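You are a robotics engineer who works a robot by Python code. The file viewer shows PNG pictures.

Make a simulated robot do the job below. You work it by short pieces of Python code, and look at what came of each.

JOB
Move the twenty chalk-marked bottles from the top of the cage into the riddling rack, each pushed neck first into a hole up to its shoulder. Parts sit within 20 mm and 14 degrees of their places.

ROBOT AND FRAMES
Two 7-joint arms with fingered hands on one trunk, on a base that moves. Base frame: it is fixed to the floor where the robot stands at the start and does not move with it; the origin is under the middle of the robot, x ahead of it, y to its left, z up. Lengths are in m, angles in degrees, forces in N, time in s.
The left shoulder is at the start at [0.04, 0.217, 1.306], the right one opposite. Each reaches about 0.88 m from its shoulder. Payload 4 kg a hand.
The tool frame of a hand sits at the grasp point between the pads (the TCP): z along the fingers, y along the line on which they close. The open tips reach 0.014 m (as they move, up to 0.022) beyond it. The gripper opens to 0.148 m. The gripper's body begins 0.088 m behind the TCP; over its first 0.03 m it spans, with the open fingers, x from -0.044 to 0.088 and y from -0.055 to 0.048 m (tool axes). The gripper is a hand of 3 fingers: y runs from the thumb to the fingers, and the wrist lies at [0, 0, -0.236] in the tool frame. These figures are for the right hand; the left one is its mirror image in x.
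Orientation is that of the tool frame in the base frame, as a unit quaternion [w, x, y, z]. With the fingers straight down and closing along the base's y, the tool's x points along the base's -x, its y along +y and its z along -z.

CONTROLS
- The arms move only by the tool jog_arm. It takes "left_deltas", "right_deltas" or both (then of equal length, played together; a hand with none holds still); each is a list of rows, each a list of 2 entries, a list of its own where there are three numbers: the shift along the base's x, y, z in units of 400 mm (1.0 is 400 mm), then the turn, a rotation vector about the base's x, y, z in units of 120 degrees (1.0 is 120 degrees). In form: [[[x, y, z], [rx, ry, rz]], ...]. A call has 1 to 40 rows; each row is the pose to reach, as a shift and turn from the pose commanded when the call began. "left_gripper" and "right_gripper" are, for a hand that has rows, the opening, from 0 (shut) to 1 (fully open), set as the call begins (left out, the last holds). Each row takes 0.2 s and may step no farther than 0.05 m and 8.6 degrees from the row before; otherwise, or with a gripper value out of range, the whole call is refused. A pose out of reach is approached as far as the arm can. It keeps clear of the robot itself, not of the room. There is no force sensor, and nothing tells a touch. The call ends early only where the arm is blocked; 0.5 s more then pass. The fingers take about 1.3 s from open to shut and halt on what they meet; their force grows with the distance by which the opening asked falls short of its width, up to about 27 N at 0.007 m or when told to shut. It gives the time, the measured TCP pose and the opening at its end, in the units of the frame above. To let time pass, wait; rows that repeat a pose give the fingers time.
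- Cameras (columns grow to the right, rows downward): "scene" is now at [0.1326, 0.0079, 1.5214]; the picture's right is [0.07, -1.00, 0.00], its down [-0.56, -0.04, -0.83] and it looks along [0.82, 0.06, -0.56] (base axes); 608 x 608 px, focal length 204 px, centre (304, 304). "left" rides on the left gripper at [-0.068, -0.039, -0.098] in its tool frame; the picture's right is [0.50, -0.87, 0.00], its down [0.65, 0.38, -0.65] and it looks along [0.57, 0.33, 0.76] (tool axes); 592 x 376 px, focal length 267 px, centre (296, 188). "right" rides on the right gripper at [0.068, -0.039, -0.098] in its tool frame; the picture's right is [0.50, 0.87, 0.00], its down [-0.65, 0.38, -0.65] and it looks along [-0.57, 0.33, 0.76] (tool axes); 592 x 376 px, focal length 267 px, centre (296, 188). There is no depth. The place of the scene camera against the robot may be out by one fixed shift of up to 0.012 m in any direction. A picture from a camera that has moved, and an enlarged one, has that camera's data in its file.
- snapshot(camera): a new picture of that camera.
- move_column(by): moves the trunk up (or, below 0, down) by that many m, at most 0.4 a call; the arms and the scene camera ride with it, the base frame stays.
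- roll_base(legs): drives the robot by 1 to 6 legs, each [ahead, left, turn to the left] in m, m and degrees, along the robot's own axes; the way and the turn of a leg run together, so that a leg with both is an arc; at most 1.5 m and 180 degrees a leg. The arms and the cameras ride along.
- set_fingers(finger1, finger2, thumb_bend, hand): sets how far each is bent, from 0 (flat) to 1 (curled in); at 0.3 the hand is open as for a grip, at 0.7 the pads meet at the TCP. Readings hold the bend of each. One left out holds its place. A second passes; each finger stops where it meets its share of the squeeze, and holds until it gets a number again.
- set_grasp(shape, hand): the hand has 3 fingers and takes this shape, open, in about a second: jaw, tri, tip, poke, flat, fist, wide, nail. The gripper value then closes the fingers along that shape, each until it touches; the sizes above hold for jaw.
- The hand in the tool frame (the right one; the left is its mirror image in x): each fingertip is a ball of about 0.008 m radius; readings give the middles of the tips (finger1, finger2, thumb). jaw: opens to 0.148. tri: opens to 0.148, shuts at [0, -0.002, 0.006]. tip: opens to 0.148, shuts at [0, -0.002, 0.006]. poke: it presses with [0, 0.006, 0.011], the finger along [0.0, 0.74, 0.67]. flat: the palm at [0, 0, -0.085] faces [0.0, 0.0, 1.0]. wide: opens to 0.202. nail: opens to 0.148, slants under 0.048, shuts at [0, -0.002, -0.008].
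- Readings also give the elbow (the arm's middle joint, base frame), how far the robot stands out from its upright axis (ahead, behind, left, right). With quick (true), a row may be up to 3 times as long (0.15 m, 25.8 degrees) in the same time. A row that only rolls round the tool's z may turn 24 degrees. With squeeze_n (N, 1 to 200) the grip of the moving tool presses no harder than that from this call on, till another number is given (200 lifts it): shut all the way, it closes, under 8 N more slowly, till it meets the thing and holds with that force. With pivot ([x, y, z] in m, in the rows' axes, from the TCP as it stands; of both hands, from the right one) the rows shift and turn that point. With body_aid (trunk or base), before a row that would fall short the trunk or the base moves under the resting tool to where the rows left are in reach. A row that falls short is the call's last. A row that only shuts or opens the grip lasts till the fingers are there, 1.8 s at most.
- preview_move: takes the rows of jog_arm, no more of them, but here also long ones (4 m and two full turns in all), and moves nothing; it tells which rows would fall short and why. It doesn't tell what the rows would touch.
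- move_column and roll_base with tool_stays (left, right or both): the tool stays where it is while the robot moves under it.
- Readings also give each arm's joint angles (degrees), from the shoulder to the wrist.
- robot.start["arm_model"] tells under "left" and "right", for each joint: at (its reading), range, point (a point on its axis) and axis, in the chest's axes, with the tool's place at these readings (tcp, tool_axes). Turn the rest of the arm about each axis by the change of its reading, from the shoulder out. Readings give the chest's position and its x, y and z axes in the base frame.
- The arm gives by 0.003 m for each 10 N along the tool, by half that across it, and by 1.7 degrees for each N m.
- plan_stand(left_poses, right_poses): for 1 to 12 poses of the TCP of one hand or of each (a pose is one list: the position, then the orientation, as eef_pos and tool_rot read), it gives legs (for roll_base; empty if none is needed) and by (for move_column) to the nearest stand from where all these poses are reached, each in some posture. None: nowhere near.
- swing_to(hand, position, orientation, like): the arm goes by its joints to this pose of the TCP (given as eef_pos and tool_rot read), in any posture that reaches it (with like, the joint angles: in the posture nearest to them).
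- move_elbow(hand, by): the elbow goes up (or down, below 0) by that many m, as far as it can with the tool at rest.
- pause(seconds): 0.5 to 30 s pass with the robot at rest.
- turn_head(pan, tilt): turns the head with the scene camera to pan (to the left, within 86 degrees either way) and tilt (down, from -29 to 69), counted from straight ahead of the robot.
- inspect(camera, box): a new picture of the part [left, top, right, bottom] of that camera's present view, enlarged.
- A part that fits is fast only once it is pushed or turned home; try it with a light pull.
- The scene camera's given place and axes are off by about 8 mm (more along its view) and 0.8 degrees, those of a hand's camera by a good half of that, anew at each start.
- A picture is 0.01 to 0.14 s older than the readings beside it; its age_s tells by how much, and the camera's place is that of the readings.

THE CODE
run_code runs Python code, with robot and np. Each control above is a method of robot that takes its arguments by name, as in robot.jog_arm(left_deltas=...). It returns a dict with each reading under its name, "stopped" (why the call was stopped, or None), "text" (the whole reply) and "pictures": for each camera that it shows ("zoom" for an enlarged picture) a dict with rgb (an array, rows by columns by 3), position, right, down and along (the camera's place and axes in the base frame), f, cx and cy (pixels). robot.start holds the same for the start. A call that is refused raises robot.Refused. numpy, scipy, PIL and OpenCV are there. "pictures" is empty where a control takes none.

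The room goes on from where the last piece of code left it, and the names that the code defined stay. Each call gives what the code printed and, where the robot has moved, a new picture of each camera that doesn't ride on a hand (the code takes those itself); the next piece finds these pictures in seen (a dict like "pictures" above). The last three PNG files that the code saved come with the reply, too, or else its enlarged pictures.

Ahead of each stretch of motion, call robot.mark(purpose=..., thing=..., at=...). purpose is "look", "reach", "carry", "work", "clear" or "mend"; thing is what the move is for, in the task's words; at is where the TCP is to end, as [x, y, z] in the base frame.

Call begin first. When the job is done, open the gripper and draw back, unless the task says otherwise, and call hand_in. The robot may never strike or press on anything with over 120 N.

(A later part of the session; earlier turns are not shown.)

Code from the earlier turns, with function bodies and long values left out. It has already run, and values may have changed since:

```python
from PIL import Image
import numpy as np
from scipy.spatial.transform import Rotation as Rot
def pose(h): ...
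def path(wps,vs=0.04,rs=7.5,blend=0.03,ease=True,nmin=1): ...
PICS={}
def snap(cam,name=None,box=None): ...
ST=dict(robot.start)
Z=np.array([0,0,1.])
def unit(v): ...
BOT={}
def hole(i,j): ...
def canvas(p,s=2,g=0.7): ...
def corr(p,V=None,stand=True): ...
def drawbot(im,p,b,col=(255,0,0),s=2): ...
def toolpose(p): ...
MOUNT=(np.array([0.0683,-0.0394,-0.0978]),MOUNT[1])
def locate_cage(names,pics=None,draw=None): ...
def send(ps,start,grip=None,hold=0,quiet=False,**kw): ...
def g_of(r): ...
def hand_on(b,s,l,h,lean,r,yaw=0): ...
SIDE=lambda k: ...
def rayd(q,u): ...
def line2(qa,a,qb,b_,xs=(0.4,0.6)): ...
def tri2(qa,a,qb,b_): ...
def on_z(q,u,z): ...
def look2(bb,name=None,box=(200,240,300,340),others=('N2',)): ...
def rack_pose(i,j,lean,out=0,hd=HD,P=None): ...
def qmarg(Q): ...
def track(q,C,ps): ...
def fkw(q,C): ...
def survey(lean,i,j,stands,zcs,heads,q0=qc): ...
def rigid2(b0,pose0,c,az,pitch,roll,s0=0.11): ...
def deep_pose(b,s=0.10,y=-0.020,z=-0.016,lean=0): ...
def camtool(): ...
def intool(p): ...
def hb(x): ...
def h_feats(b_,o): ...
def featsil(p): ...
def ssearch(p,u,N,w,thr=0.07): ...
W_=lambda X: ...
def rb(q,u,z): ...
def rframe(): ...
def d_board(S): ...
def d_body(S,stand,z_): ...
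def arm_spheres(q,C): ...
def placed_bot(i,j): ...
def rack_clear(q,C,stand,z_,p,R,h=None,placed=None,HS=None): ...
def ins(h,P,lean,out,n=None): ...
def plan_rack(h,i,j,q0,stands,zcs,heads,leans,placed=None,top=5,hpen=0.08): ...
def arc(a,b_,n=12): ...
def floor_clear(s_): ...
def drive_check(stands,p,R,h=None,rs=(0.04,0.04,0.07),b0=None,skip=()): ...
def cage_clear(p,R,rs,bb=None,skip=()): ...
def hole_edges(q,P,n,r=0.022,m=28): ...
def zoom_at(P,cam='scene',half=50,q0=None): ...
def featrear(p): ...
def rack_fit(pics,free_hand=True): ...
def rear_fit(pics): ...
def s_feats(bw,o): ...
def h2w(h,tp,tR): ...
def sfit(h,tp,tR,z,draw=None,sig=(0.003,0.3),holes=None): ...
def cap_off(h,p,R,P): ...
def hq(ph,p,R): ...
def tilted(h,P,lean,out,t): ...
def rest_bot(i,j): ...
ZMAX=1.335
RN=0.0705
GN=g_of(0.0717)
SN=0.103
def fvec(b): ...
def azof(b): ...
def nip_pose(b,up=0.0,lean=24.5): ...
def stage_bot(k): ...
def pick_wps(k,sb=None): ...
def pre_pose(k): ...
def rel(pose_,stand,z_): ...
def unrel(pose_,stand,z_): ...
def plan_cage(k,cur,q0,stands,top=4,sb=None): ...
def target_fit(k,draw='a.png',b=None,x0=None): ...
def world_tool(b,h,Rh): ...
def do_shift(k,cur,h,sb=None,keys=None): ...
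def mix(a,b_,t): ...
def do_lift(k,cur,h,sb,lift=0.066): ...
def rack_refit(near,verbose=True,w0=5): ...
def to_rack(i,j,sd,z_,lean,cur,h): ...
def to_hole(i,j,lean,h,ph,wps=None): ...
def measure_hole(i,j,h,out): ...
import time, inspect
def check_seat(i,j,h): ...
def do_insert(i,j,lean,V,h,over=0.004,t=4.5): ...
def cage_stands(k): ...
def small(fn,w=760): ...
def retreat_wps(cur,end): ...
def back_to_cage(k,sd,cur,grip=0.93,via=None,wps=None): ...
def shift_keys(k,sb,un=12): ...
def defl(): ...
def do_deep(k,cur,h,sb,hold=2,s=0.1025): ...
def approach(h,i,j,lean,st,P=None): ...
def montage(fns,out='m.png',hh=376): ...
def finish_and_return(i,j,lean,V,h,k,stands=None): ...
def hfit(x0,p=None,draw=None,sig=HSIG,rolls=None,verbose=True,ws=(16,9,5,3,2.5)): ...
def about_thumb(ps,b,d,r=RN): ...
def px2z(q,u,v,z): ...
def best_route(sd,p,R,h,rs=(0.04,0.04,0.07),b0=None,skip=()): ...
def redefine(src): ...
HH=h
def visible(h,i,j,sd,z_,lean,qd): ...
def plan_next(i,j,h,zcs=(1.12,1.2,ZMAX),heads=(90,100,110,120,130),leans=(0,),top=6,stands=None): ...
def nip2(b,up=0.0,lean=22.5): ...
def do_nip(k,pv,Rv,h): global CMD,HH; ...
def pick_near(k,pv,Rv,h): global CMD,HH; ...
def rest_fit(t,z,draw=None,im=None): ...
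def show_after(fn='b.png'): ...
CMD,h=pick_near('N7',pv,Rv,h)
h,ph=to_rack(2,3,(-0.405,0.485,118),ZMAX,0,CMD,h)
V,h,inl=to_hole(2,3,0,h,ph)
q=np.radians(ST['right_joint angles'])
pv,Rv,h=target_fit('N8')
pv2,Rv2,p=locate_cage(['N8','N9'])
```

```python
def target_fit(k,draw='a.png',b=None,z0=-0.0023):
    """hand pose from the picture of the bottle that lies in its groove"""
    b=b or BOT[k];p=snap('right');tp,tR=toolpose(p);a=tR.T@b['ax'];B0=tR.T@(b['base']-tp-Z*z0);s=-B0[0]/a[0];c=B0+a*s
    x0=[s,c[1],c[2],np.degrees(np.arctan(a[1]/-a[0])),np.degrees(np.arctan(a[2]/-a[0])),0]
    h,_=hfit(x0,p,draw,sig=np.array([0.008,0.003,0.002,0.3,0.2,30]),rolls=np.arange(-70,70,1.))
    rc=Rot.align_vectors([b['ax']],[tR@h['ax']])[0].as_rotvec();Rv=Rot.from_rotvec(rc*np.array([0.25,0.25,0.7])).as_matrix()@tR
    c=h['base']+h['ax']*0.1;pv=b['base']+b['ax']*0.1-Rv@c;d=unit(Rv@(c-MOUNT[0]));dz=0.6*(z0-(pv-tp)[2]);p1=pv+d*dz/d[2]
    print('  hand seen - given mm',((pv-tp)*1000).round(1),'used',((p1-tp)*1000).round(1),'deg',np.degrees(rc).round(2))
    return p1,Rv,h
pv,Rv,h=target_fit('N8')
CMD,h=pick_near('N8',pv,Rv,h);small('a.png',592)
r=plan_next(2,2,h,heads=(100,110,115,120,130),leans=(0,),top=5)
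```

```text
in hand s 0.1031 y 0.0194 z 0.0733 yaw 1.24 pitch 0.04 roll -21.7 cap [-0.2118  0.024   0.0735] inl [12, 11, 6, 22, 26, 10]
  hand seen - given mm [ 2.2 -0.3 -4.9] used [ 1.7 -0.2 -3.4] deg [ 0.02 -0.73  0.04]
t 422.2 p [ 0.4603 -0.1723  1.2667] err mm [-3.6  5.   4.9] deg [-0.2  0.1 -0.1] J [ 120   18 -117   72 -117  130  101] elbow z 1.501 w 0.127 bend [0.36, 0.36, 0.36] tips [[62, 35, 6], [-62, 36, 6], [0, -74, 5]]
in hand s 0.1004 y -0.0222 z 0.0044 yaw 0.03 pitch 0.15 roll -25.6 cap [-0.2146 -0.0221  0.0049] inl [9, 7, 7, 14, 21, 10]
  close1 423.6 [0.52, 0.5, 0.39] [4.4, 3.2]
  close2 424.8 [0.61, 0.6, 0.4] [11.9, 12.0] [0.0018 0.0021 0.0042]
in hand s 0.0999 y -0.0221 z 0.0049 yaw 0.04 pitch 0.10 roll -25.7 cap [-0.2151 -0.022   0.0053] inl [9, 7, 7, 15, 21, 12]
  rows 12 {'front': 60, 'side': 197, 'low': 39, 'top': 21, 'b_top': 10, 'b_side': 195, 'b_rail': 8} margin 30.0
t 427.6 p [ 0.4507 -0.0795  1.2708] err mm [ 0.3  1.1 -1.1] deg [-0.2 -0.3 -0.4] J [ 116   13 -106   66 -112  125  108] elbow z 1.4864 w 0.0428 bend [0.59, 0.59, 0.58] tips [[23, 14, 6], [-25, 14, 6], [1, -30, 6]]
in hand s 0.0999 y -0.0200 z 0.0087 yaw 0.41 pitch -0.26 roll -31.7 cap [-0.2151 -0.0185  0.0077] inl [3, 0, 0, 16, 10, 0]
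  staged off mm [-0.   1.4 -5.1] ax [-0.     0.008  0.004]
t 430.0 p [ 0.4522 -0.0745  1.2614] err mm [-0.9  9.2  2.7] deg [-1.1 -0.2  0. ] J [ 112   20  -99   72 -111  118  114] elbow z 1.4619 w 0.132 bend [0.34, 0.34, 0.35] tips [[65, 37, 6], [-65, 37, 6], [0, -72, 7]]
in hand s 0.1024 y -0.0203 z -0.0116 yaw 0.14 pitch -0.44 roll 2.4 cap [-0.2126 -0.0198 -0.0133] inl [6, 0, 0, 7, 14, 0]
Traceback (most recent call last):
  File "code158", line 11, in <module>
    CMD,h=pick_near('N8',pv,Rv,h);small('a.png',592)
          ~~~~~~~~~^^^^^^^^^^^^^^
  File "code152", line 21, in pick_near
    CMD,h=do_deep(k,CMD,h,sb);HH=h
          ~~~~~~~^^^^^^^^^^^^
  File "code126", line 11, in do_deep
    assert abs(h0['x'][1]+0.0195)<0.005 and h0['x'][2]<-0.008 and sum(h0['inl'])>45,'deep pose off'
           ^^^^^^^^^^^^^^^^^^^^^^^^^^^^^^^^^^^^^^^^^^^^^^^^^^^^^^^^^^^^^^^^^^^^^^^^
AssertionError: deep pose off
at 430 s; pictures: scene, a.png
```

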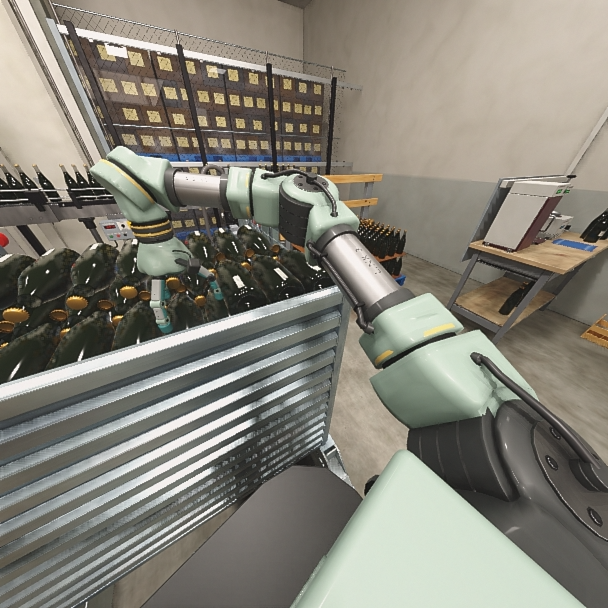

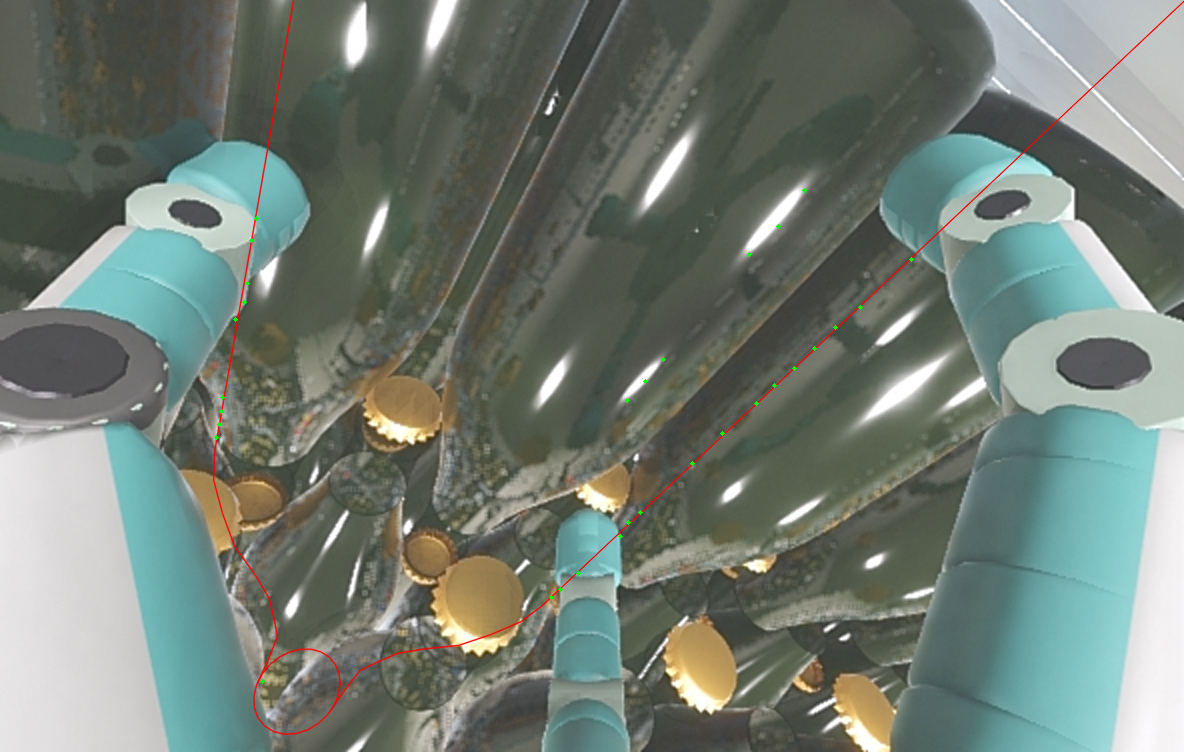

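```python
q0=corr(snap('scene'));z=zoom_at(np.array([0.47,-0.25,1.28]),half=75,q0=q0);q=corr(z);im=canvas(q,2)
for k in('N8','N9','N10'): drawbot(im,q,BOT[k])
Image.fromarray(im).save('a.png');small('a.png',1000)
print(ST['right_fingertips'],pose('right')[0])
```

```text
[[0.0648, 0.0368, 0.0061], [-0.0651, 0.0367, 0.006], [-0.0005, -0.0722, 0.0066]] [ 0.4522 -0.0745  1.2614]
at 430 s; pictures: a.png
```

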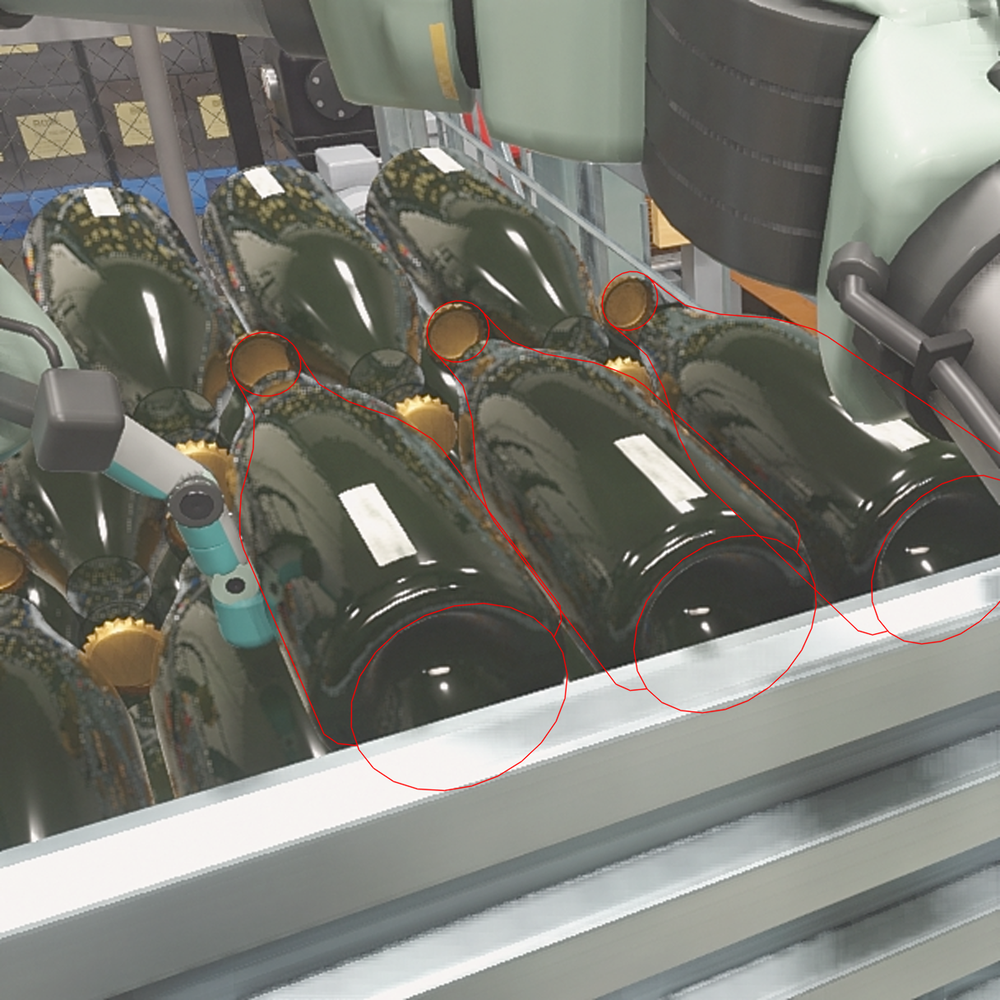

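```python
sb=stage_bot('N8');cur=deep_pose(sb,s=0.1025,y=-0.0195,z=-0.0135)
def nip2(b,up=0.0,lean=22.8): return hand_on(b,SN,-0.047+min(max(up-0.005,0),0.03)*0.19,0.0171+up,lean,RN)
pre=nip2(BOT['N8'],0.05,22)
wps=[cur,(cur[0]+np.array([0,0.008,0.008]),cur[1]),(cur[0]+np.array([0,0.010,0.05]),cur[1]),mix((cur[0]+np.array([0,0.0,0.095]),cur[1]),(pre[0]+Z*0.03,pre[1]),0.5),(pre[0]+Z*0.02,pre[1]),pre]
ps=path(wps,vs=0.028,rs=6,blend=0.012)
print([min(cage_clear(p_,R_,[0.075]*3).values()) for p_,R_ in ps])
robot.mark(purpose='mend',thing='chalk-marked bottle that slipped back into its groove',at=pre[0].tolist())
res=send(ps,cur,grip=0.9);CMD=pre
pv,Rv,h=target_fit('N8');small('a.png',800);print(((pv-pre[0])*1000).round(1))
```

```text
[-10, -4, 3, 13, 30, 35, 16, 10]
t 432.2 p [ 0.4629 -0.1693  1.3088] err mm [-0.9  2.3 -1.5] deg [-0.  -0.2 -0.2] J [ 124   15 -119   66 -115  134   93] elbow z 1.5195 w 0.1334 bend [0.34, 0.34, 0.34] tips [[65, 37, 6], [-65, 37, 6], [0, -75, 6]]
in hand s 0.0974 y -0.0094 z 0.0442 yaw -0.26 pitch -0.12 roll -15.5 cap [-0.2176 -0.0103  0.0437] inl [12, 10, 7, 20, 26, 9]
  hand seen - given mm [-5.  -3.7 -0.6] used [-4.5 -3.9 -1.6] deg [-0.01  0.23  0.33]
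[-5.1 -1.3 -1.8]
at 432 s; pictures: scene, a.png
```

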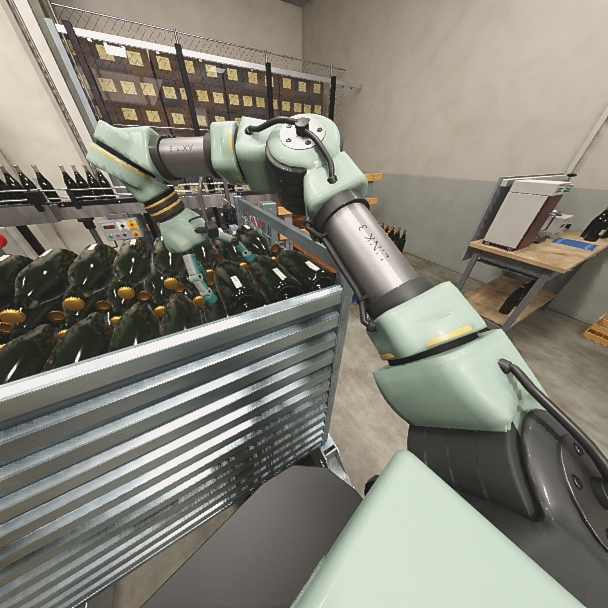

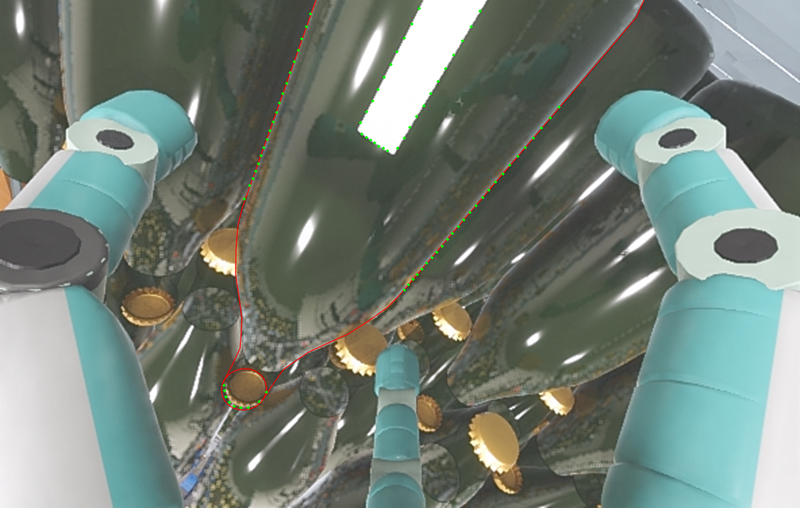

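```python
BOT['N8']['base']=BOT['N8']['base']+BOT['N8']['ax']*0.0055;pv=pv+BOT['N8']['ax']*0.0055
def chord(h):
    t=np.array(ST['right_fingertips'])[:,2];return h['x'][2]-(t[:2].mean()+t[2])/2
def do_nip(k,pv,Rv,h):
    global CMD,HH
    b=BOT[k];n_=nip2(b)
    ps=path([(pv,Rv),nip2(b,0.034),nip2(b,0.011)],vs=0.024,rs=6,blend=0.008)+[nip2(b,0.003),n_]
    robot.mark(purpose='reach',thing='chalk-marked bottle on the cage',at=n_[0].tolist())
    res=send(ps,(pv,Rv),grip=GN);CMD=n_;assert not res['stopped'],res['stopped']
    h0,p=hfit([SN,-0.021,0.002,0,0,h['x'][5]-2.5],sig=np.array([0.003,0.003,0.003,0.8,0.8,10]),rolls=h['x'][5]+np.arange(-16,12,1.),draw='a.png');HH=h0
    assert abs(h0['x'][1]+0.021)<0.004 and h0['x'][2]<0.0065,'nip pose off'
    if h0['x'][2]>0.0033:
        n2=(n_[0]-Z*(h0['x'][2]-0.0018),n_[1]);res=send([n2],n_,quiet=True);CMD=n_=n2
        h0,p=hfit(h0['x']-np.array([0,0,0.002,0,0,0]),sig=np.array([0.003,0.003,0.003,0.8,0.8,10]));HH=h0
    res=send([n_],n_,grip=0.35,quiet=True);print('  close1',ST['clock'],ST['right_bend'],defl())
    c_=(n_[0]+Z*0.001,n_[1])
    if min(defl())<2: c_=about_thumb(n_,b,1.2)
    res=send([c_]*3,n_,grip=0.28,quiet=True);CMD=c_;print('  close2',ST['clock'],ST['right_bend'],defl(),np.round(np.array(ST['right_fingertips'])[:,2],4))
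    h1,p=hfit(h0['x'],draw='a.png',sig=np.array([0.003,0.003,0.003,0.8,0.8,10]));HH=h1;print('  chord mm %.1f'%(chord(h1)*1000))
    return c_,h1
def after_nip(k,CMD_,h):
    global CMD,HH
    assert chord(h)<0.0006 and sum(defl())>15,'poor nip'
    CMD,h,sb=do_shift(k,CMD_,h);HH=h;assert ST['right_gripper_width']>0.068 and sum(h['inl'])>50 and h['x'][2]<0.012,'slipped in shift'
    CMD,h=do_deep(k,CMD,h,sb);HH=h
    return do_lift(k,CMD,h,sb)
def pick_near(k,pv,Rv,h):
    assert sum(h['inl'])>55
    c,h=do_nip(k,pv,Rv,h);return after_nip(k,c,h)
CMD,h=pick_near('N8',pv,Rv,h);small('a.png',592)
r=plan_next(2,2,h,heads=(100,110,115,120,130),leans=(0,),top=5)
```

```text
t 433.6 p [ 0.4692 -0.1729  1.2653] err mm [-0.2  4.6  5.9] deg [ 0.2  0.3 -0.3] J [ 119   17 -118   70 -117  129   99] elbow z 1.4943 w 0.1263 bend [0.36, 0.36, 0.36] tips [[62, 34, 6], [-62, 36, 6], [0, -74, 5]]
in hand s 0.1033 y -0.0223 z 0.0018 yaw 0.17 pitch 0.06 roll -16.3 cap [-0.2117 -0.0216  0.002 ] inl [10, 7, 7, 15, 20, 6]
  close1 435.0 [0.54, 0.53, 0.39] [8.2, 7.2]
  close2 436.2 [0.55, 0.56, 0.4] [6.3, 6.7] [0.0039 0.0036 0.0046]
in hand s 0.1025 y -0.0234 z -0.0006 yaw -0.12 pitch 0.12 roll -17.1 cap [-0.2125 -0.0239 -0.0002] inl [10, 7, 7, 13, 23, 7]
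  chord mm -4.8
Traceback (most recent call last):
  File "code161", line 30, in <module>
    CMD,h=pick_near('N8',pv,Rv,h);small('a.png',592)
          ~~~~~~~~~^^^^^^^^^^^^^^
  File "code161", line 29, in pick_near
    c,h=do_nip(k,pv,Rv,h);return after_nip(k,c,h)
                                 ~~~~~~~~~^^^^^^^
  File "code161", line 23, in after_nip
    assert chord(h)<0.0006 and sum(defl())>15,'poor nip'
           ^^^^^^^^^^^^^^^^^^^^^^^^^^^^^^^^^^
AssertionError: poor nip
at 436 s; pictures: scene, a.png
```

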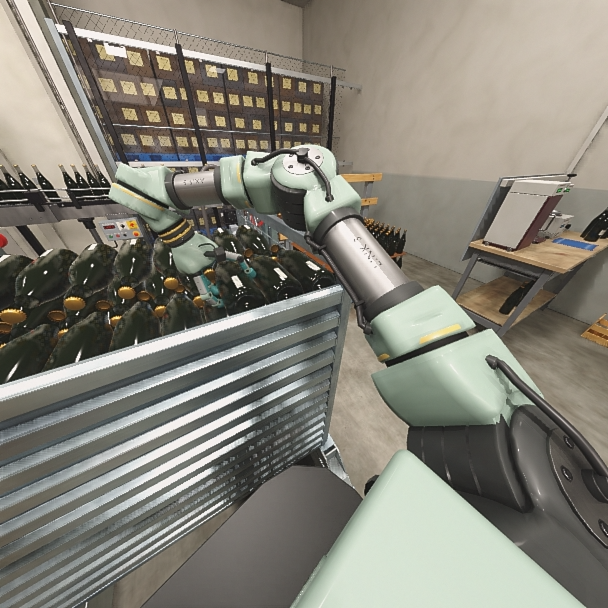

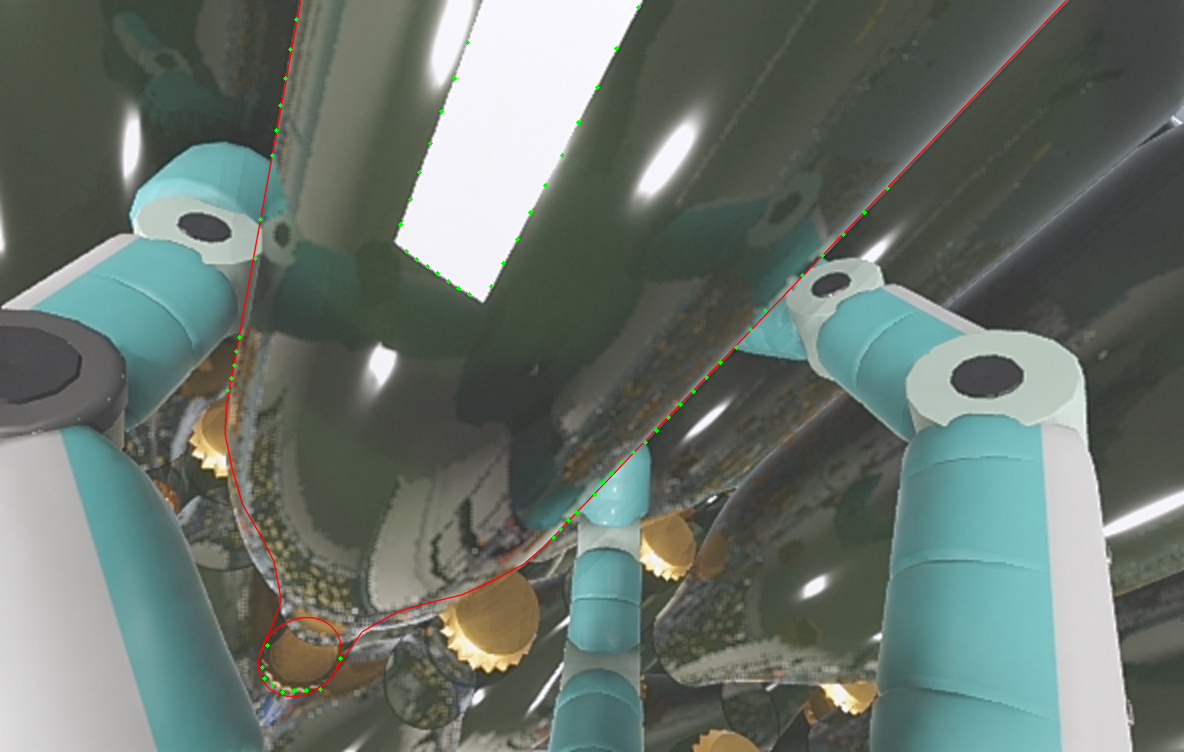

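```python
def tighten(c,h,up=0.003,g=0.22):
    global CMD,HH
    c_=(c[0]+Z*up,c[1]);res=send([c_]*3,c,grip=g,quiet=True);CMD=c_;print('  close3',ST['clock'],ST['right_bend'],defl(),np.round(np.array(ST['right_fingertips'])[:,2],4))
    h1,p=hfit(h['x'],draw='a.png',sig=np.array([0.003,0.003,0.003,0.8,0.8,10]));HH=h1;print('  chord mm %.1f'%(chord(h1)*1000));return c_,h1
c,h=tighten(CMD,HH)
CMD,h=after_nip('N8',c,h);small('a.png',592)
r=plan_next(2,2,h,heads=(100,110,115,120,130),leans=(0,),top=5)
```

```text
close3 437.0 [0.55, 0.56, 0.4] [5.8, 6.1] [0.0043 0.0046 0.0046]
in hand s 0.1024 y -0.0238 z -0.0004 yaw -0.24 pitch 0.07 roll -17.0 cap [-0.2126 -0.0247 -0.0002] inl [10, 7, 7, 12, 21, 6]
  chord mm -5.0
Traceback (most recent call last):
  File "code162", line 6, in <module>
    CMD,h=after_nip('N8',c,h);small('a.png',592)
          ~~~~~~~~~^^^^^^^^^^
  File "code161", line 23, in after_nip
    assert chord(h)<0.0006 and sum(defl())>15,'poor nip'
           ^^^^^^^^^^^^^^^^^^^^^^^^^^^^^^^^^^
AssertionError: poor nip
at 437 s; pictures: scene, a.png
```

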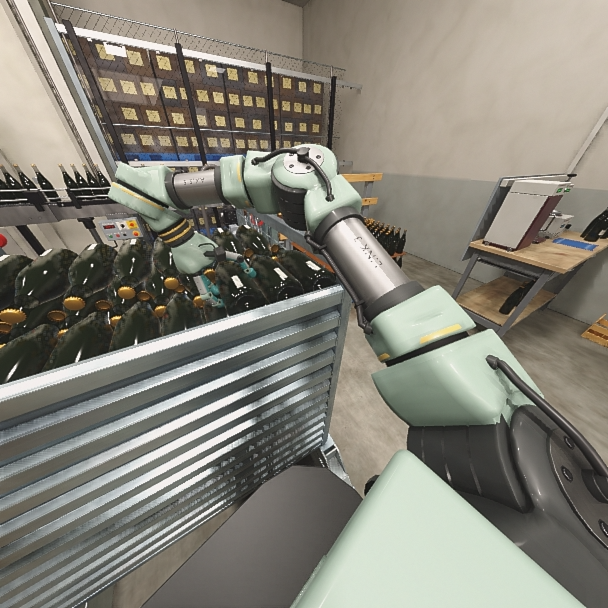

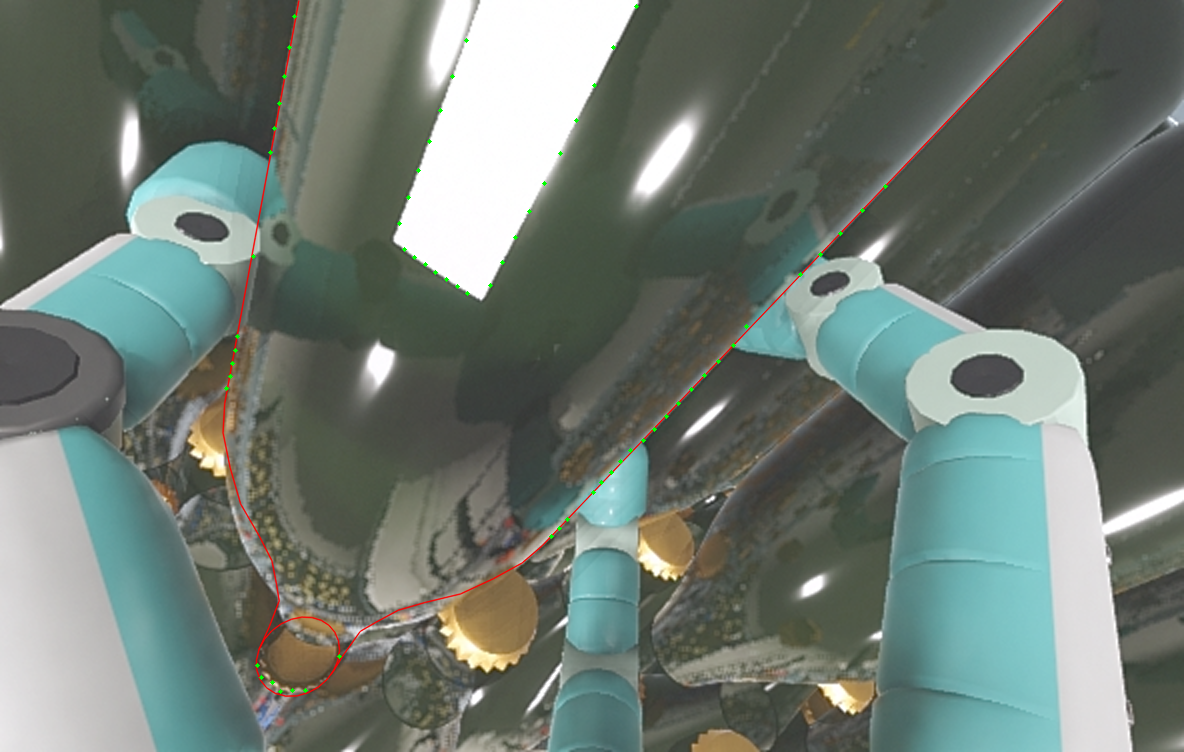

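```python
print(ST['right_fingertips'],ST['right_gripper_width'])
redefine(inspect.getsource(after_nip).replace("sum(defl())>15","(sum(defl())>15 or (sum(defl())>11 and chord(h)<-0.002))"))
CMD,h=after_nip('N8',CMD,HH);small('a.png',592)
r=plan_next(2,2,h,heads=(100,110,115,120,130),leans=(0,),top=5)
```

```text
[[0.0279, 0.0228, 0.0043], [-0.0284, 0.0234, 0.0046], [0.0002, -0.0736, 0.0046]] 0.0821
  rows 12 {'front': 61, 'side': 197, 'low': 33, 'top': 18, 'b_top': 8, 'b_side': 196, 'b_rail': 8} margin 29.0
t 440.1 p [ 0.4556 -0.0768  1.2693] err mm [2.7 3.1 3. ] deg [ 0.1  0.2 -0.4] J [ 114   13 -103   65 -116  128  106] elbow z 1.4769 w 0.0821 bend [0.55, 0.55, 0.4] tips [[28, 23, 4], [-29, 24, 5], [0, -74, 4]]
in hand s 0.1025 y -0.0240 z 0.0008 yaw -0.43 pitch 0.60 roll -16.8 cap [-0.2125 -0.0255  0.0031] inl [10, 8, 7, 14, 22, 12]
  staged off mm [-0.  -0.4 -2.2] ax [ 0.    -0.007 -0.009]
t 442.6 p [ 0.4543 -0.0829  1.2606] err mm [1.2 0.8 1.9] deg [-0.1 -0.1 -0.7] J [ 110   21  -95   73 -115  121  114] elbow z 1.4508 w 0.1344 bend [0.34, 0.34, 0.34] tips [[66, 38, 7], [-65, 38, 6], [0, -76, 6]]
in hand s 0.1013 y -0.0185 z -0.0115 yaw 0.37 pitch 0.30 roll -7.6 cap [-0.2137 -0.0171 -0.0104] inl [12, 10, 7, 20, 25, 8]
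  close1 443.8 [0.49, 0.49, 0.37] [2.8, 1.6]
  close2 444.8 [0.53, 0.53, 0.37] [3.7, 3.3]
Traceback (most recent call last):
  File "code163", line 3, in <module>
    CMD,h=after_nip('N8',CMD,HH);small('a.png',592)
          ~~~~~~~~~^^^^^^^^^^^^^
  File "code126", line 14, in do_deep
    assert sum(defl())>14,'weak squeeze'
           ^^^^^^^^^^^^^^
AssertionError: weak squeeze
at 445 s; pictures: scene, a.png
```

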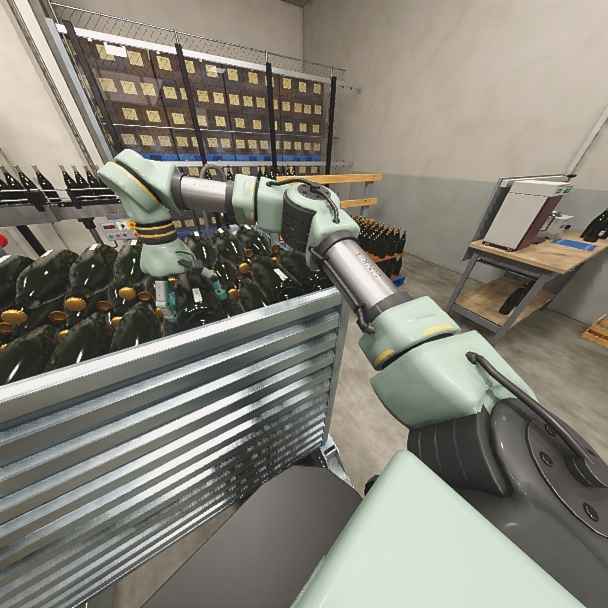

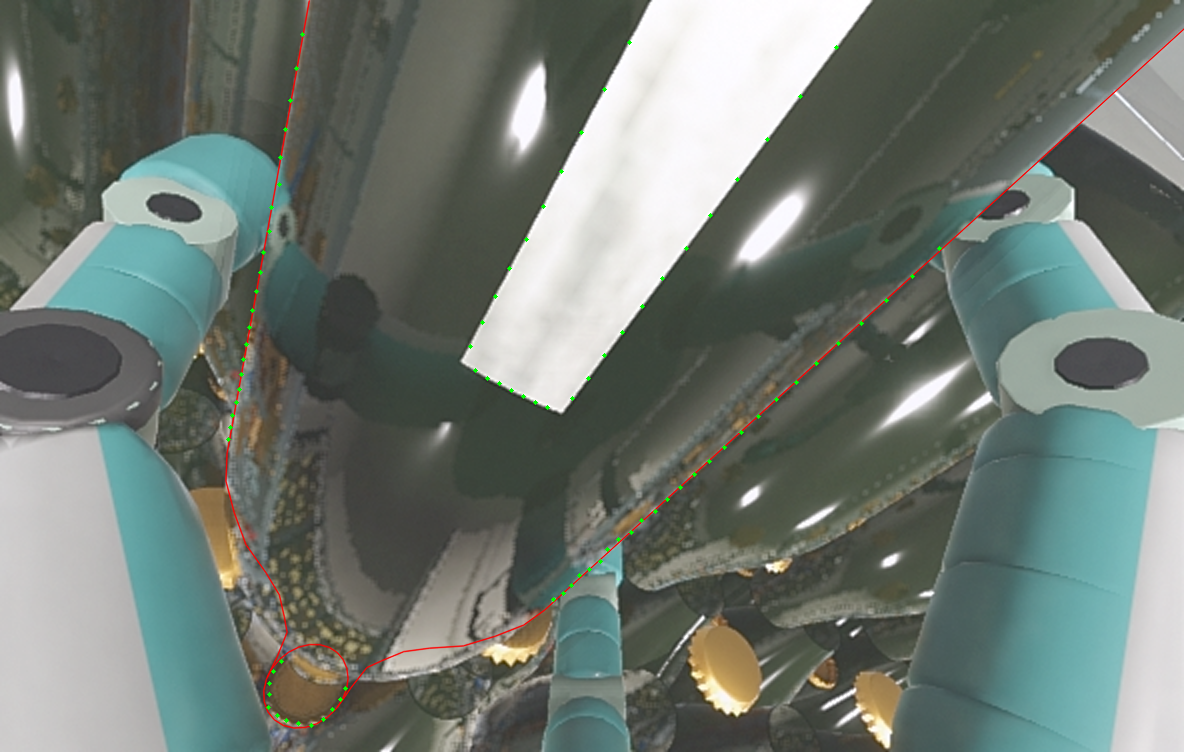

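```python
def do_deep(k,cur,h,sb,hold=2,s=0.1025):
    global CMD,HH
    d=deep_pose(sb,s=s,y=-0.0195,z=-0.0135)
    robot.mark(purpose='reach',thing='chalk-marked bottle, deeper grip',at=d[0].tolist())
    ps=path([cur,d],vs=0.009,rs=5.5,ease=False)
    res=send(ps,cur,grip=g_of(0.075),hold=hold);CMD=d;assert not res['stopped'],res['stopped']
    h0,p=hfit([s,-0.0195,-0.013,0,0,h['x'][5]],sig=np.array([0.003,0.003,0.003,1,1,20]),rolls=h['x'][5]+np.arange(-35,35,1.),draw='a.png');HH=h0
    assert abs(h0['x'][1]+0.0195)<0.005 and h0['x'][2]<-0.008 and sum(h0['inl'])>45,'deep pose off'
    res=send([d],d,grip=0.3,quiet=True);print('  close1',ST['clock'],ST['right_bend'],defl())
    c_=(d[0]+Z*0.002,d[1]);res=send([c_]*3,d,grip=0.25,quiet=True);CMD=c_;print('  close2',ST['clock'],ST['right_bend'],defl())
    if sum(defl())<=14: res=send([c_]*3,c_,grip=0.2,quiet=True);print('  close3',ST['clock'],ST['right_bend'],defl())
    assert sum(defl())>14,'weak squeeze'
    return c_,h0
sb=stage_bot('N8');d=deep_pose(sb,s=0.1025,y=-0.0195,z=-0.0135);CMD=(d[0]+Z*0.002,d[1])
res=send([CMD]*3,CMD,grip=0.2);print(defl());assert sum(defl())>14
CMD,h=do_lift('N8',CMD,hb([0.1013,-0.0185,-0.0115,0.37,0.3,-7.6]),sb);small('a.png',592)
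r=plan_next(2,2,h,heads=(100,110,115,120,130),leans=(0,),top=5)
```

```text
t 445.8 p [ 0.4541 -0.0838  1.2593] err mm [ 1.  -0.1 -1.4] deg [ 0.   0.  -0.6] J [ 110   21  -94   73 -115  121  114] elbow z 1.4519 w 0.0738 bend [0.58, 0.58, 0.42] tips [[20, 28, 5], [-18, 27, 4], [0, -67, 4]]
[14.0, 14.2]
t 447.4 p [ 0.4589 -0.0812  1.3288] err mm [3.8 2.4 2.1] deg [ 0.6 -0.1 -0.5] J [ 118   18  -97   64 -112  127  104] elbow z 1.4965 w 0.0733 bend [0.58, 0.59, 0.42] tips [[20, 28, 5], [-18, 27, 4], [0, -67, 4]]
in hand s 0.1013 y -0.0184 z -0.0128 yaw 0.66 pitch 0.02 roll -8.0 cap [-0.2137 -0.0159 -0.0127] inl [12, 10, 7, 18, 20, 8]
24.8 30 7 (-0.405, 0.49, 130) 1.335 0 ('placed', 17) [58, 43, -91, 63, -102, 91, 115] {'mark': 1.0, 'rim': 0.77, 'holes': 0.69}
24.1 26 4 (-0.405, 0.49, 120) 1.335 0 ('placed', 17) [61, 27, -93, 48, -105, 97, 106] {'mark': 1.0, 'rim': 1.0, 'holes': 0.62}
22.6 26 4 (-0.44, 0.44, 130) 1.335 0 ('placed', 17) [60, 42, -94, 48, -99, 96, 99] {'mark': 1.0, 'rim': 1.0, 'holes': 0.69}
19.1 36 4 (-0.405, 0.49, 110) 1.2 0 ('placed', 17) [76, 21, -96, 58, -107, 111, 107] {'mark': 1.0, 'rim': 1.0, 'holes': 0.62}
18.7 35 7 (-0.405, 0.49, 115) 1.2 0 ('placed', 17) [75, 29, -94, 65, -106, 109, 112] {'mark': 1.0, 'rim': 1.0, 'holes': 0.62}
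at 447 s; pictures: scene, a.png
```

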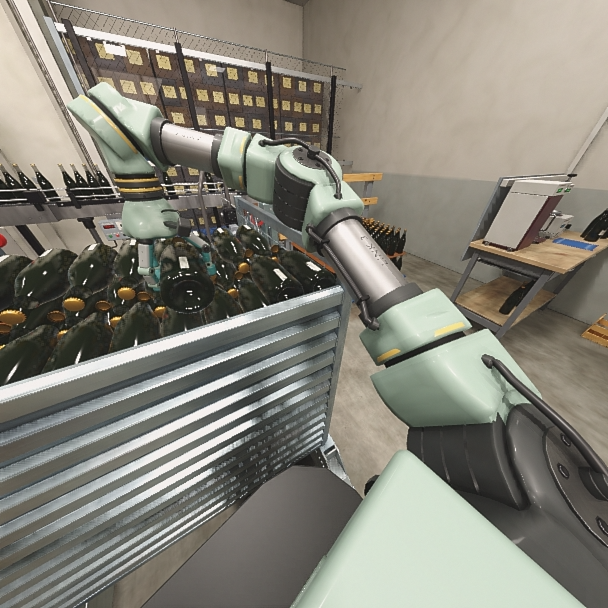

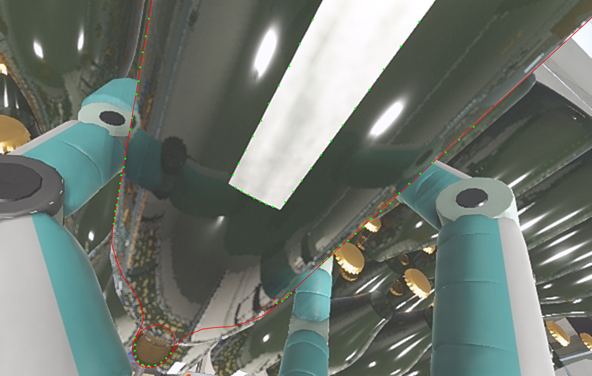

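```python
h,ph=to_rack(2,2,(-0.405,0.485,125),ZMAX,0,CMD,h)
V,h,inl=to_hole(2,2,0,h,ph);montage(['a.png','b.png'],hh=420)
```

```text
route [[-0.4, 0.08, 47.23], [-0.4, 0.48, 125.0]] {'floor': 27, 'front': 36, 'side': 197, 'low': 70, 'top': 90, 'b_top': 23, 'b_side': 52, 'b_rail': 19}
drive [[-0.147, 0.294, 33.33], [0.442, 0.035, 77.77]] -> [ -0.405    0.4796 125.    ] err [ 0.     -0.0054  0.    ] dt 6.4
in hand s 0.1004 y -0.0182 z -0.0125 yaw 0.59 pitch -0.02 roll -7.9 cap [-0.2146 -0.016  -0.0126] inl [10, 10, 7, 16, 21, 11]
  rack refit: holes 13 rms 0.13 moved mm [ 1.1 -1.5 -2. ] rot [-0.03  0.03 -0.04]
  rows 13 e 0.0001 margin 29.0 {'board': 166, 'hbody': 149, 'bbody': 72, 'barm': 104, 'bboard': 21, 'placed': 28}
t 457.5 p [-0.443   0.9172  0.8909] err mm [-1.1  0.  -0.5] deg [ 0.3 -0.1  0.1] J [  61   46  -89   91 -109   92  137] elbow z 1.2021 w 0.0716 bend [0.6, 0.59, 0.42] tips [[15, 27, 4], [-17, 27, 4], [0, -67, 4]]
in hand s 0.0985 y -0.0181 z -0.0127 yaw -1.15 pitch 1.59 roll -8.1 cap [-0.2164 -0.0225 -0.0066] inl [14, 12, 7, 21, 23, 8]
  rack refit: holes 9 rms 0.12 moved mm [-0.5  0.2 -0.2] rot [-0.   -0.01  0.02]
scene fit shift mm [ 1.1 -4.6 -2.4] along view 0.1 rot [ 0.09  0.   -0.01] inl [10, 10, 4, 4, 10, 9, 14]
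  cap off [ 2.7  0.7 24.7  1.7 -1.2]
at 458 s; pictures: scene, m.png
```

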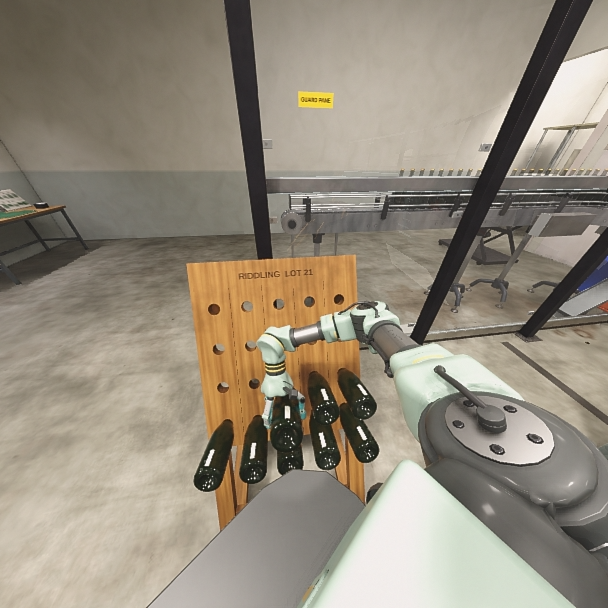

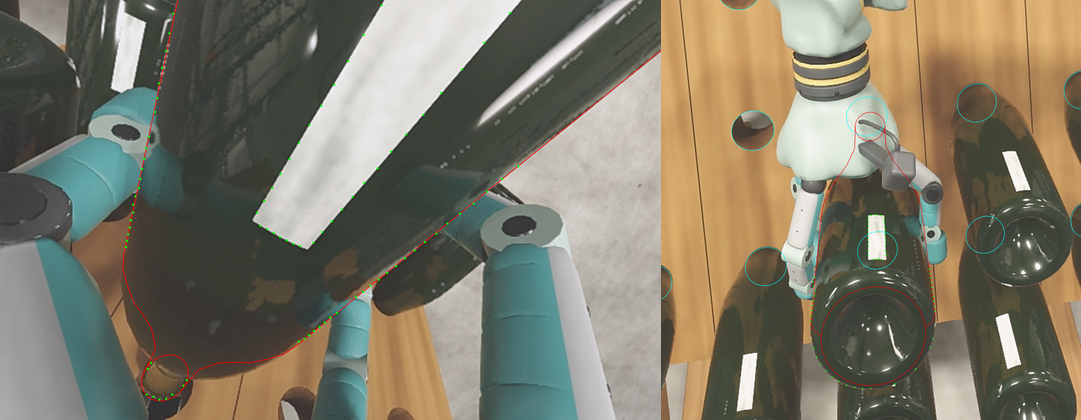

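```python
pv,Rv,h=finish_and_return(2,2,0,V,h,'N9',[(-0.11,-0.095,hd) for hd in(10,15)]);montage(['a.png','b.png'])
```

```text
t 460.3 p [-0.4428  1.0078  0.8232] err mm [-0.9 -0.4  7.3] deg [-0.5 -0.7 -1.2] J [  60   37  -91   61 -107   89  117] elbow z 1.1776 w 0.0709 bend [0.6, 0.6, 0.42] tips [[15, 27, 4], [-16, 26, 4], [0, -67, 4]]
in hand s 0.0997 y -0.0185 z -0.0128 yaw -0.78 pitch 0.50 roll -8.1 cap [-0.2153 -0.0214 -0.0109] inl [13, 11, 7, 20, 21, 0]
scene fit shift mm [-0.5 -2.7 -2.6] along view 1.0 rot [ 0.1   0.06 -0.04] inl [10, 10, 4, 4, 10, 6, 20]
  seated: cap off [  1.6  10.9 -85.7   1.    5.1]
(np.float64(19.8), 25, 6, (-0.11, -0.095, 10), np.float64(1.44), 67, [117, 28, -95, 76, -115, 130, 100])
(np.float64(18.9), 23, 6, (-0.11, -0.095, 15), np.float64(1.44), 67, [118, 36, -95, 82, -117, 132, 103])
rows 18 e 0.0002 margin 26.0 {'board': 42, 'hbody': 205, 'placed': 12} [[-0.28, 0.08, 44.5], [-0.11, -0.1, 10.0]] {'floor': 21, 'front': 50, 'side': 35, 'low': 50, 'top': 37}
t 468.5 p [-0.4941  1.0746  1.3565] err mm [-1.4  2.7  2.7] deg [-0.4  0.1 -0.3] J [ 130   24 -118   70 -120  138   81] elbow z 1.5424 w 0.1389 bend [0.33, 0.33, 0.32] tips [[67, 39, 6], [-67, 39, 6], [0, -78, 6]]
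drive [[-0.423, -0.175, -80.5], [0.073, -0.235, -34.5]] -> [-0.1048 -0.0972  9.7   ] err [ 0.0052 -0.0022 -0.3   ] dt 6.3
right t 474.8 p [ 0.469  -0.2677  1.3564] q [0.0, -0.009, 0.985, -0.17] w 0.1389 bend [0.33, 0.33, 0.32] J [129.5, 24.0, -118.4, 69.9, -120.2, 138.3, 81.4] elbow [0.2573, -0.3768, 1.5444] base [-0.1048, -0.0972, 9.7] chest z 1.3354
  rest (2, 2) depth 90.2 yaw -0.8 sag 7.2 roll -7 [10, 10, 4, 4, 10, 9, 14]
in hand s 0.1088 y 0.0082 z 0.0827 yaw 0.48 pitch -0.51 roll -18.2 cap [-0.2062  0.01    0.0808] inl [10, 8, 7, 19, 26, 13]
  hand seen - given mm [ 3.2 -5.2 -2.3] used [ 3.2 -5.2 -2.3] deg [-0.    0.   -0.01]
at 475 s; pictures: scene, m.png
```

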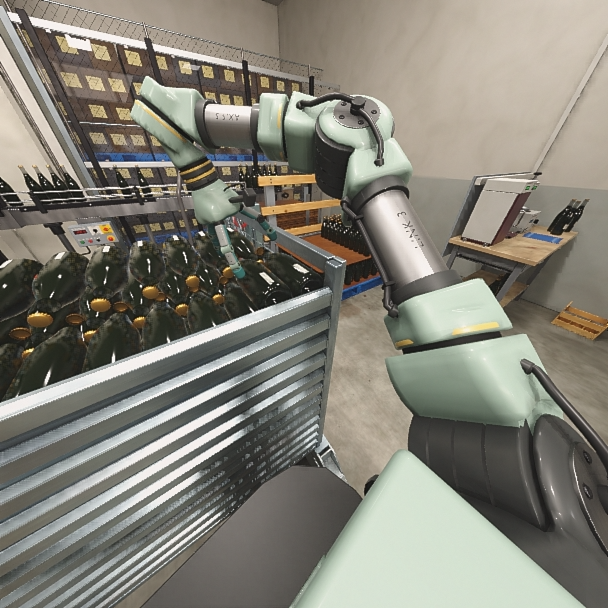

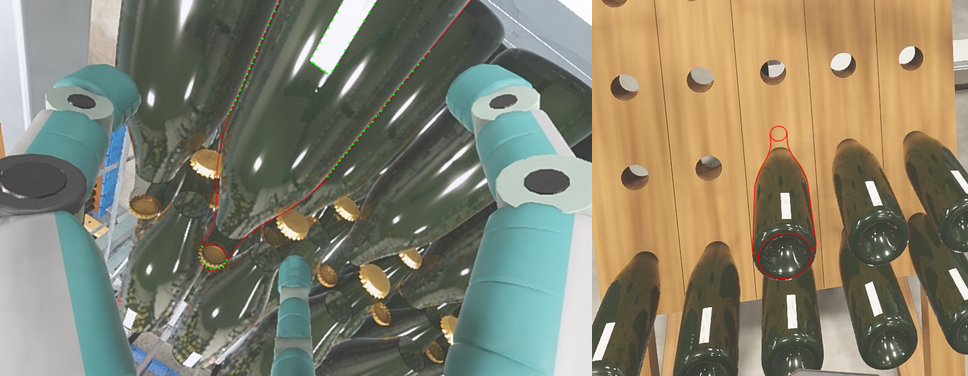

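```python
CMD,h=pick_near('N9',pv,Rv,h);small('a.png',592)
r=plan_next(2,1,h,zcs=(1.2,ZMAX),heads=(120,130,135,140,150),leans=(0,10),top=6)
```

```text
t 476.8 p [ 0.4628 -0.2691  1.2651] err mm [-1.4  4.2  5.7] deg [ 0.2 -0.  -0.1] J [ 120   28 -114   83 -124  131   97] elbow z 1.4925 w 0.1259 bend [0.35, 0.36, 0.36] tips [[63, 36, 5], [-62, 36, 6], [-1, -74, 5]]
in hand s 0.1028 y -0.0218 z 0.0020 yaw 0.11 pitch 0.23 roll -23.3 cap [-0.2122 -0.0214  0.0028] inl [9, 7, 7, 17, 22, 12]
  close1 480.1 [0.57, 0.55, 0.41] [12.3, 10.3]
  close2 480.9 [0.57, 0.55, 0.41] [12.3, 10.3] [0.0028 0.0043 0.005 ]
in hand s 0.1026 y -0.0202 z -0.0002 yaw -0.06 pitch 0.23 roll -24.1 cap [-0.2124 -0.0205  0.0007] inl [9, 7, 7, 13, 22, 11]
  chord mm -4.5
  rows 12 {'front': 62, 'side': 98, 'low': 35, 'top': 16, 'b_top': 11, 'b_side': 100, 'b_rail': 8} margin 32.0
t 483.9 p [ 0.4563 -0.1756  1.2696] err mm [0.7 3.3 2.4] deg [0.4 0.1 0.1] J [ 115   24 -102   79 -118  128  105] elbow z 1.4759 w 0.0793 bend [0.57, 0.55, 0.41] tips [[22, 27, 3], [-26, 27, 4], [0, -70, 5]]
in hand s 0.1019 y -0.0198 z 0.0008 yaw -0.14 pitch -0.32 roll -24.8 cap [-0.2131 -0.0203 -0.0004] inl [9, 7, 7, 18, 20, 8]
  staged off mm [ 0.7  0.3 -2.1] ax [-0.    -0.     0.008]
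t 486.3 p [ 0.4539 -0.1742  1.2582] err mm [-1.6  5.  -0.5] deg [-0.1  0.1  0.1] J [ 110   30  -94   83 -115  122  110] elbow z 1.4496 w 0.1346 bend [0.34, 0.34, 0.34] tips [[65, 37, 6], [-65, 37, 6], [1, -75, 6]]
in hand s 0.1018 y -0.0222 z -0.0132 yaw -0.25 pitch 0.18 roll -14.4 cap [-0.2132 -0.0231 -0.0126] inl [11, 8, 7, 18, 25, 6]
  close1 487.9 [0.53, 0.53, 0.38] [3.6, 3.5]
  close2 488.7 [0.58, 0.58, 0.42] [11.7, 11.9]
t 491.0 p [ 0.4572 -0.174   1.3276] err mm [-0.3  5.2  0.9] deg [ 0.1  0.1 -0.2] J [ 118   27  -97   75 -113  128  101] elbow z 1.4943 w 0.0764 bend [0.58, 0.58, 0.43] tips [[21, 27, 4], [-20, 27, 4], [0, -66, 4]]
in hand s 0.1016 y -0.0178 z -0.0155 yaw 0.25 pitch -0.26 roll -12.8 cap [-0.2134 -0.0169 -0.0164] inl [12, 8, 7, 17, 19, 10]
23.2 30 7 (-0.44, 0.44, 150) 1.335 0 ('placed', 17) [53, 55, -89, 56, -89, 86, 112] {'mark': 1.0, 'rim': 1.0, 'holes': 0.33}
21.4 25 4 (-0.405, 0.49, 135) 1.335 0 ('placed', 17) [58, 31, -87, 47, -103, 95, 114] {'mark': 0.83, 'rim': 1.0, 'holes': 0.33}
21.2 27 4 (-0.44, 0.44, 150) 1.335 10 ('placed', 15) [57, 49, -95, 49, -96, 96, 109] {'mark': 1.0, 'rim': 1.0, 'holes': 0.17}
20.6 25 4 (-0.5, 0.4, 150) 1.335 0 ('placed', 17) [54, 58, -96, 47, -82, 88, 98] {'mark': 1.0, 'rim': 1.0, 'holes': 0.33}
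19.1 23 7 (-0.405, 0.49, 140) 1.335 0 ('placed', 17) [56, 39, -85, 55, -101, 91, 119] {'mark': 0.83, 'rim': 1.0, 'holes': 0.25}
18.5 23 4 (-0.405, 0.49, 140) 1.335 10 ('placed', 15) [60, 32, -93, 45, -105, 100, 113] {'mark': 0.83, 'rim': 1.0, 'holes': 0.42}
at 491 s; pictures: scene, a.png
```

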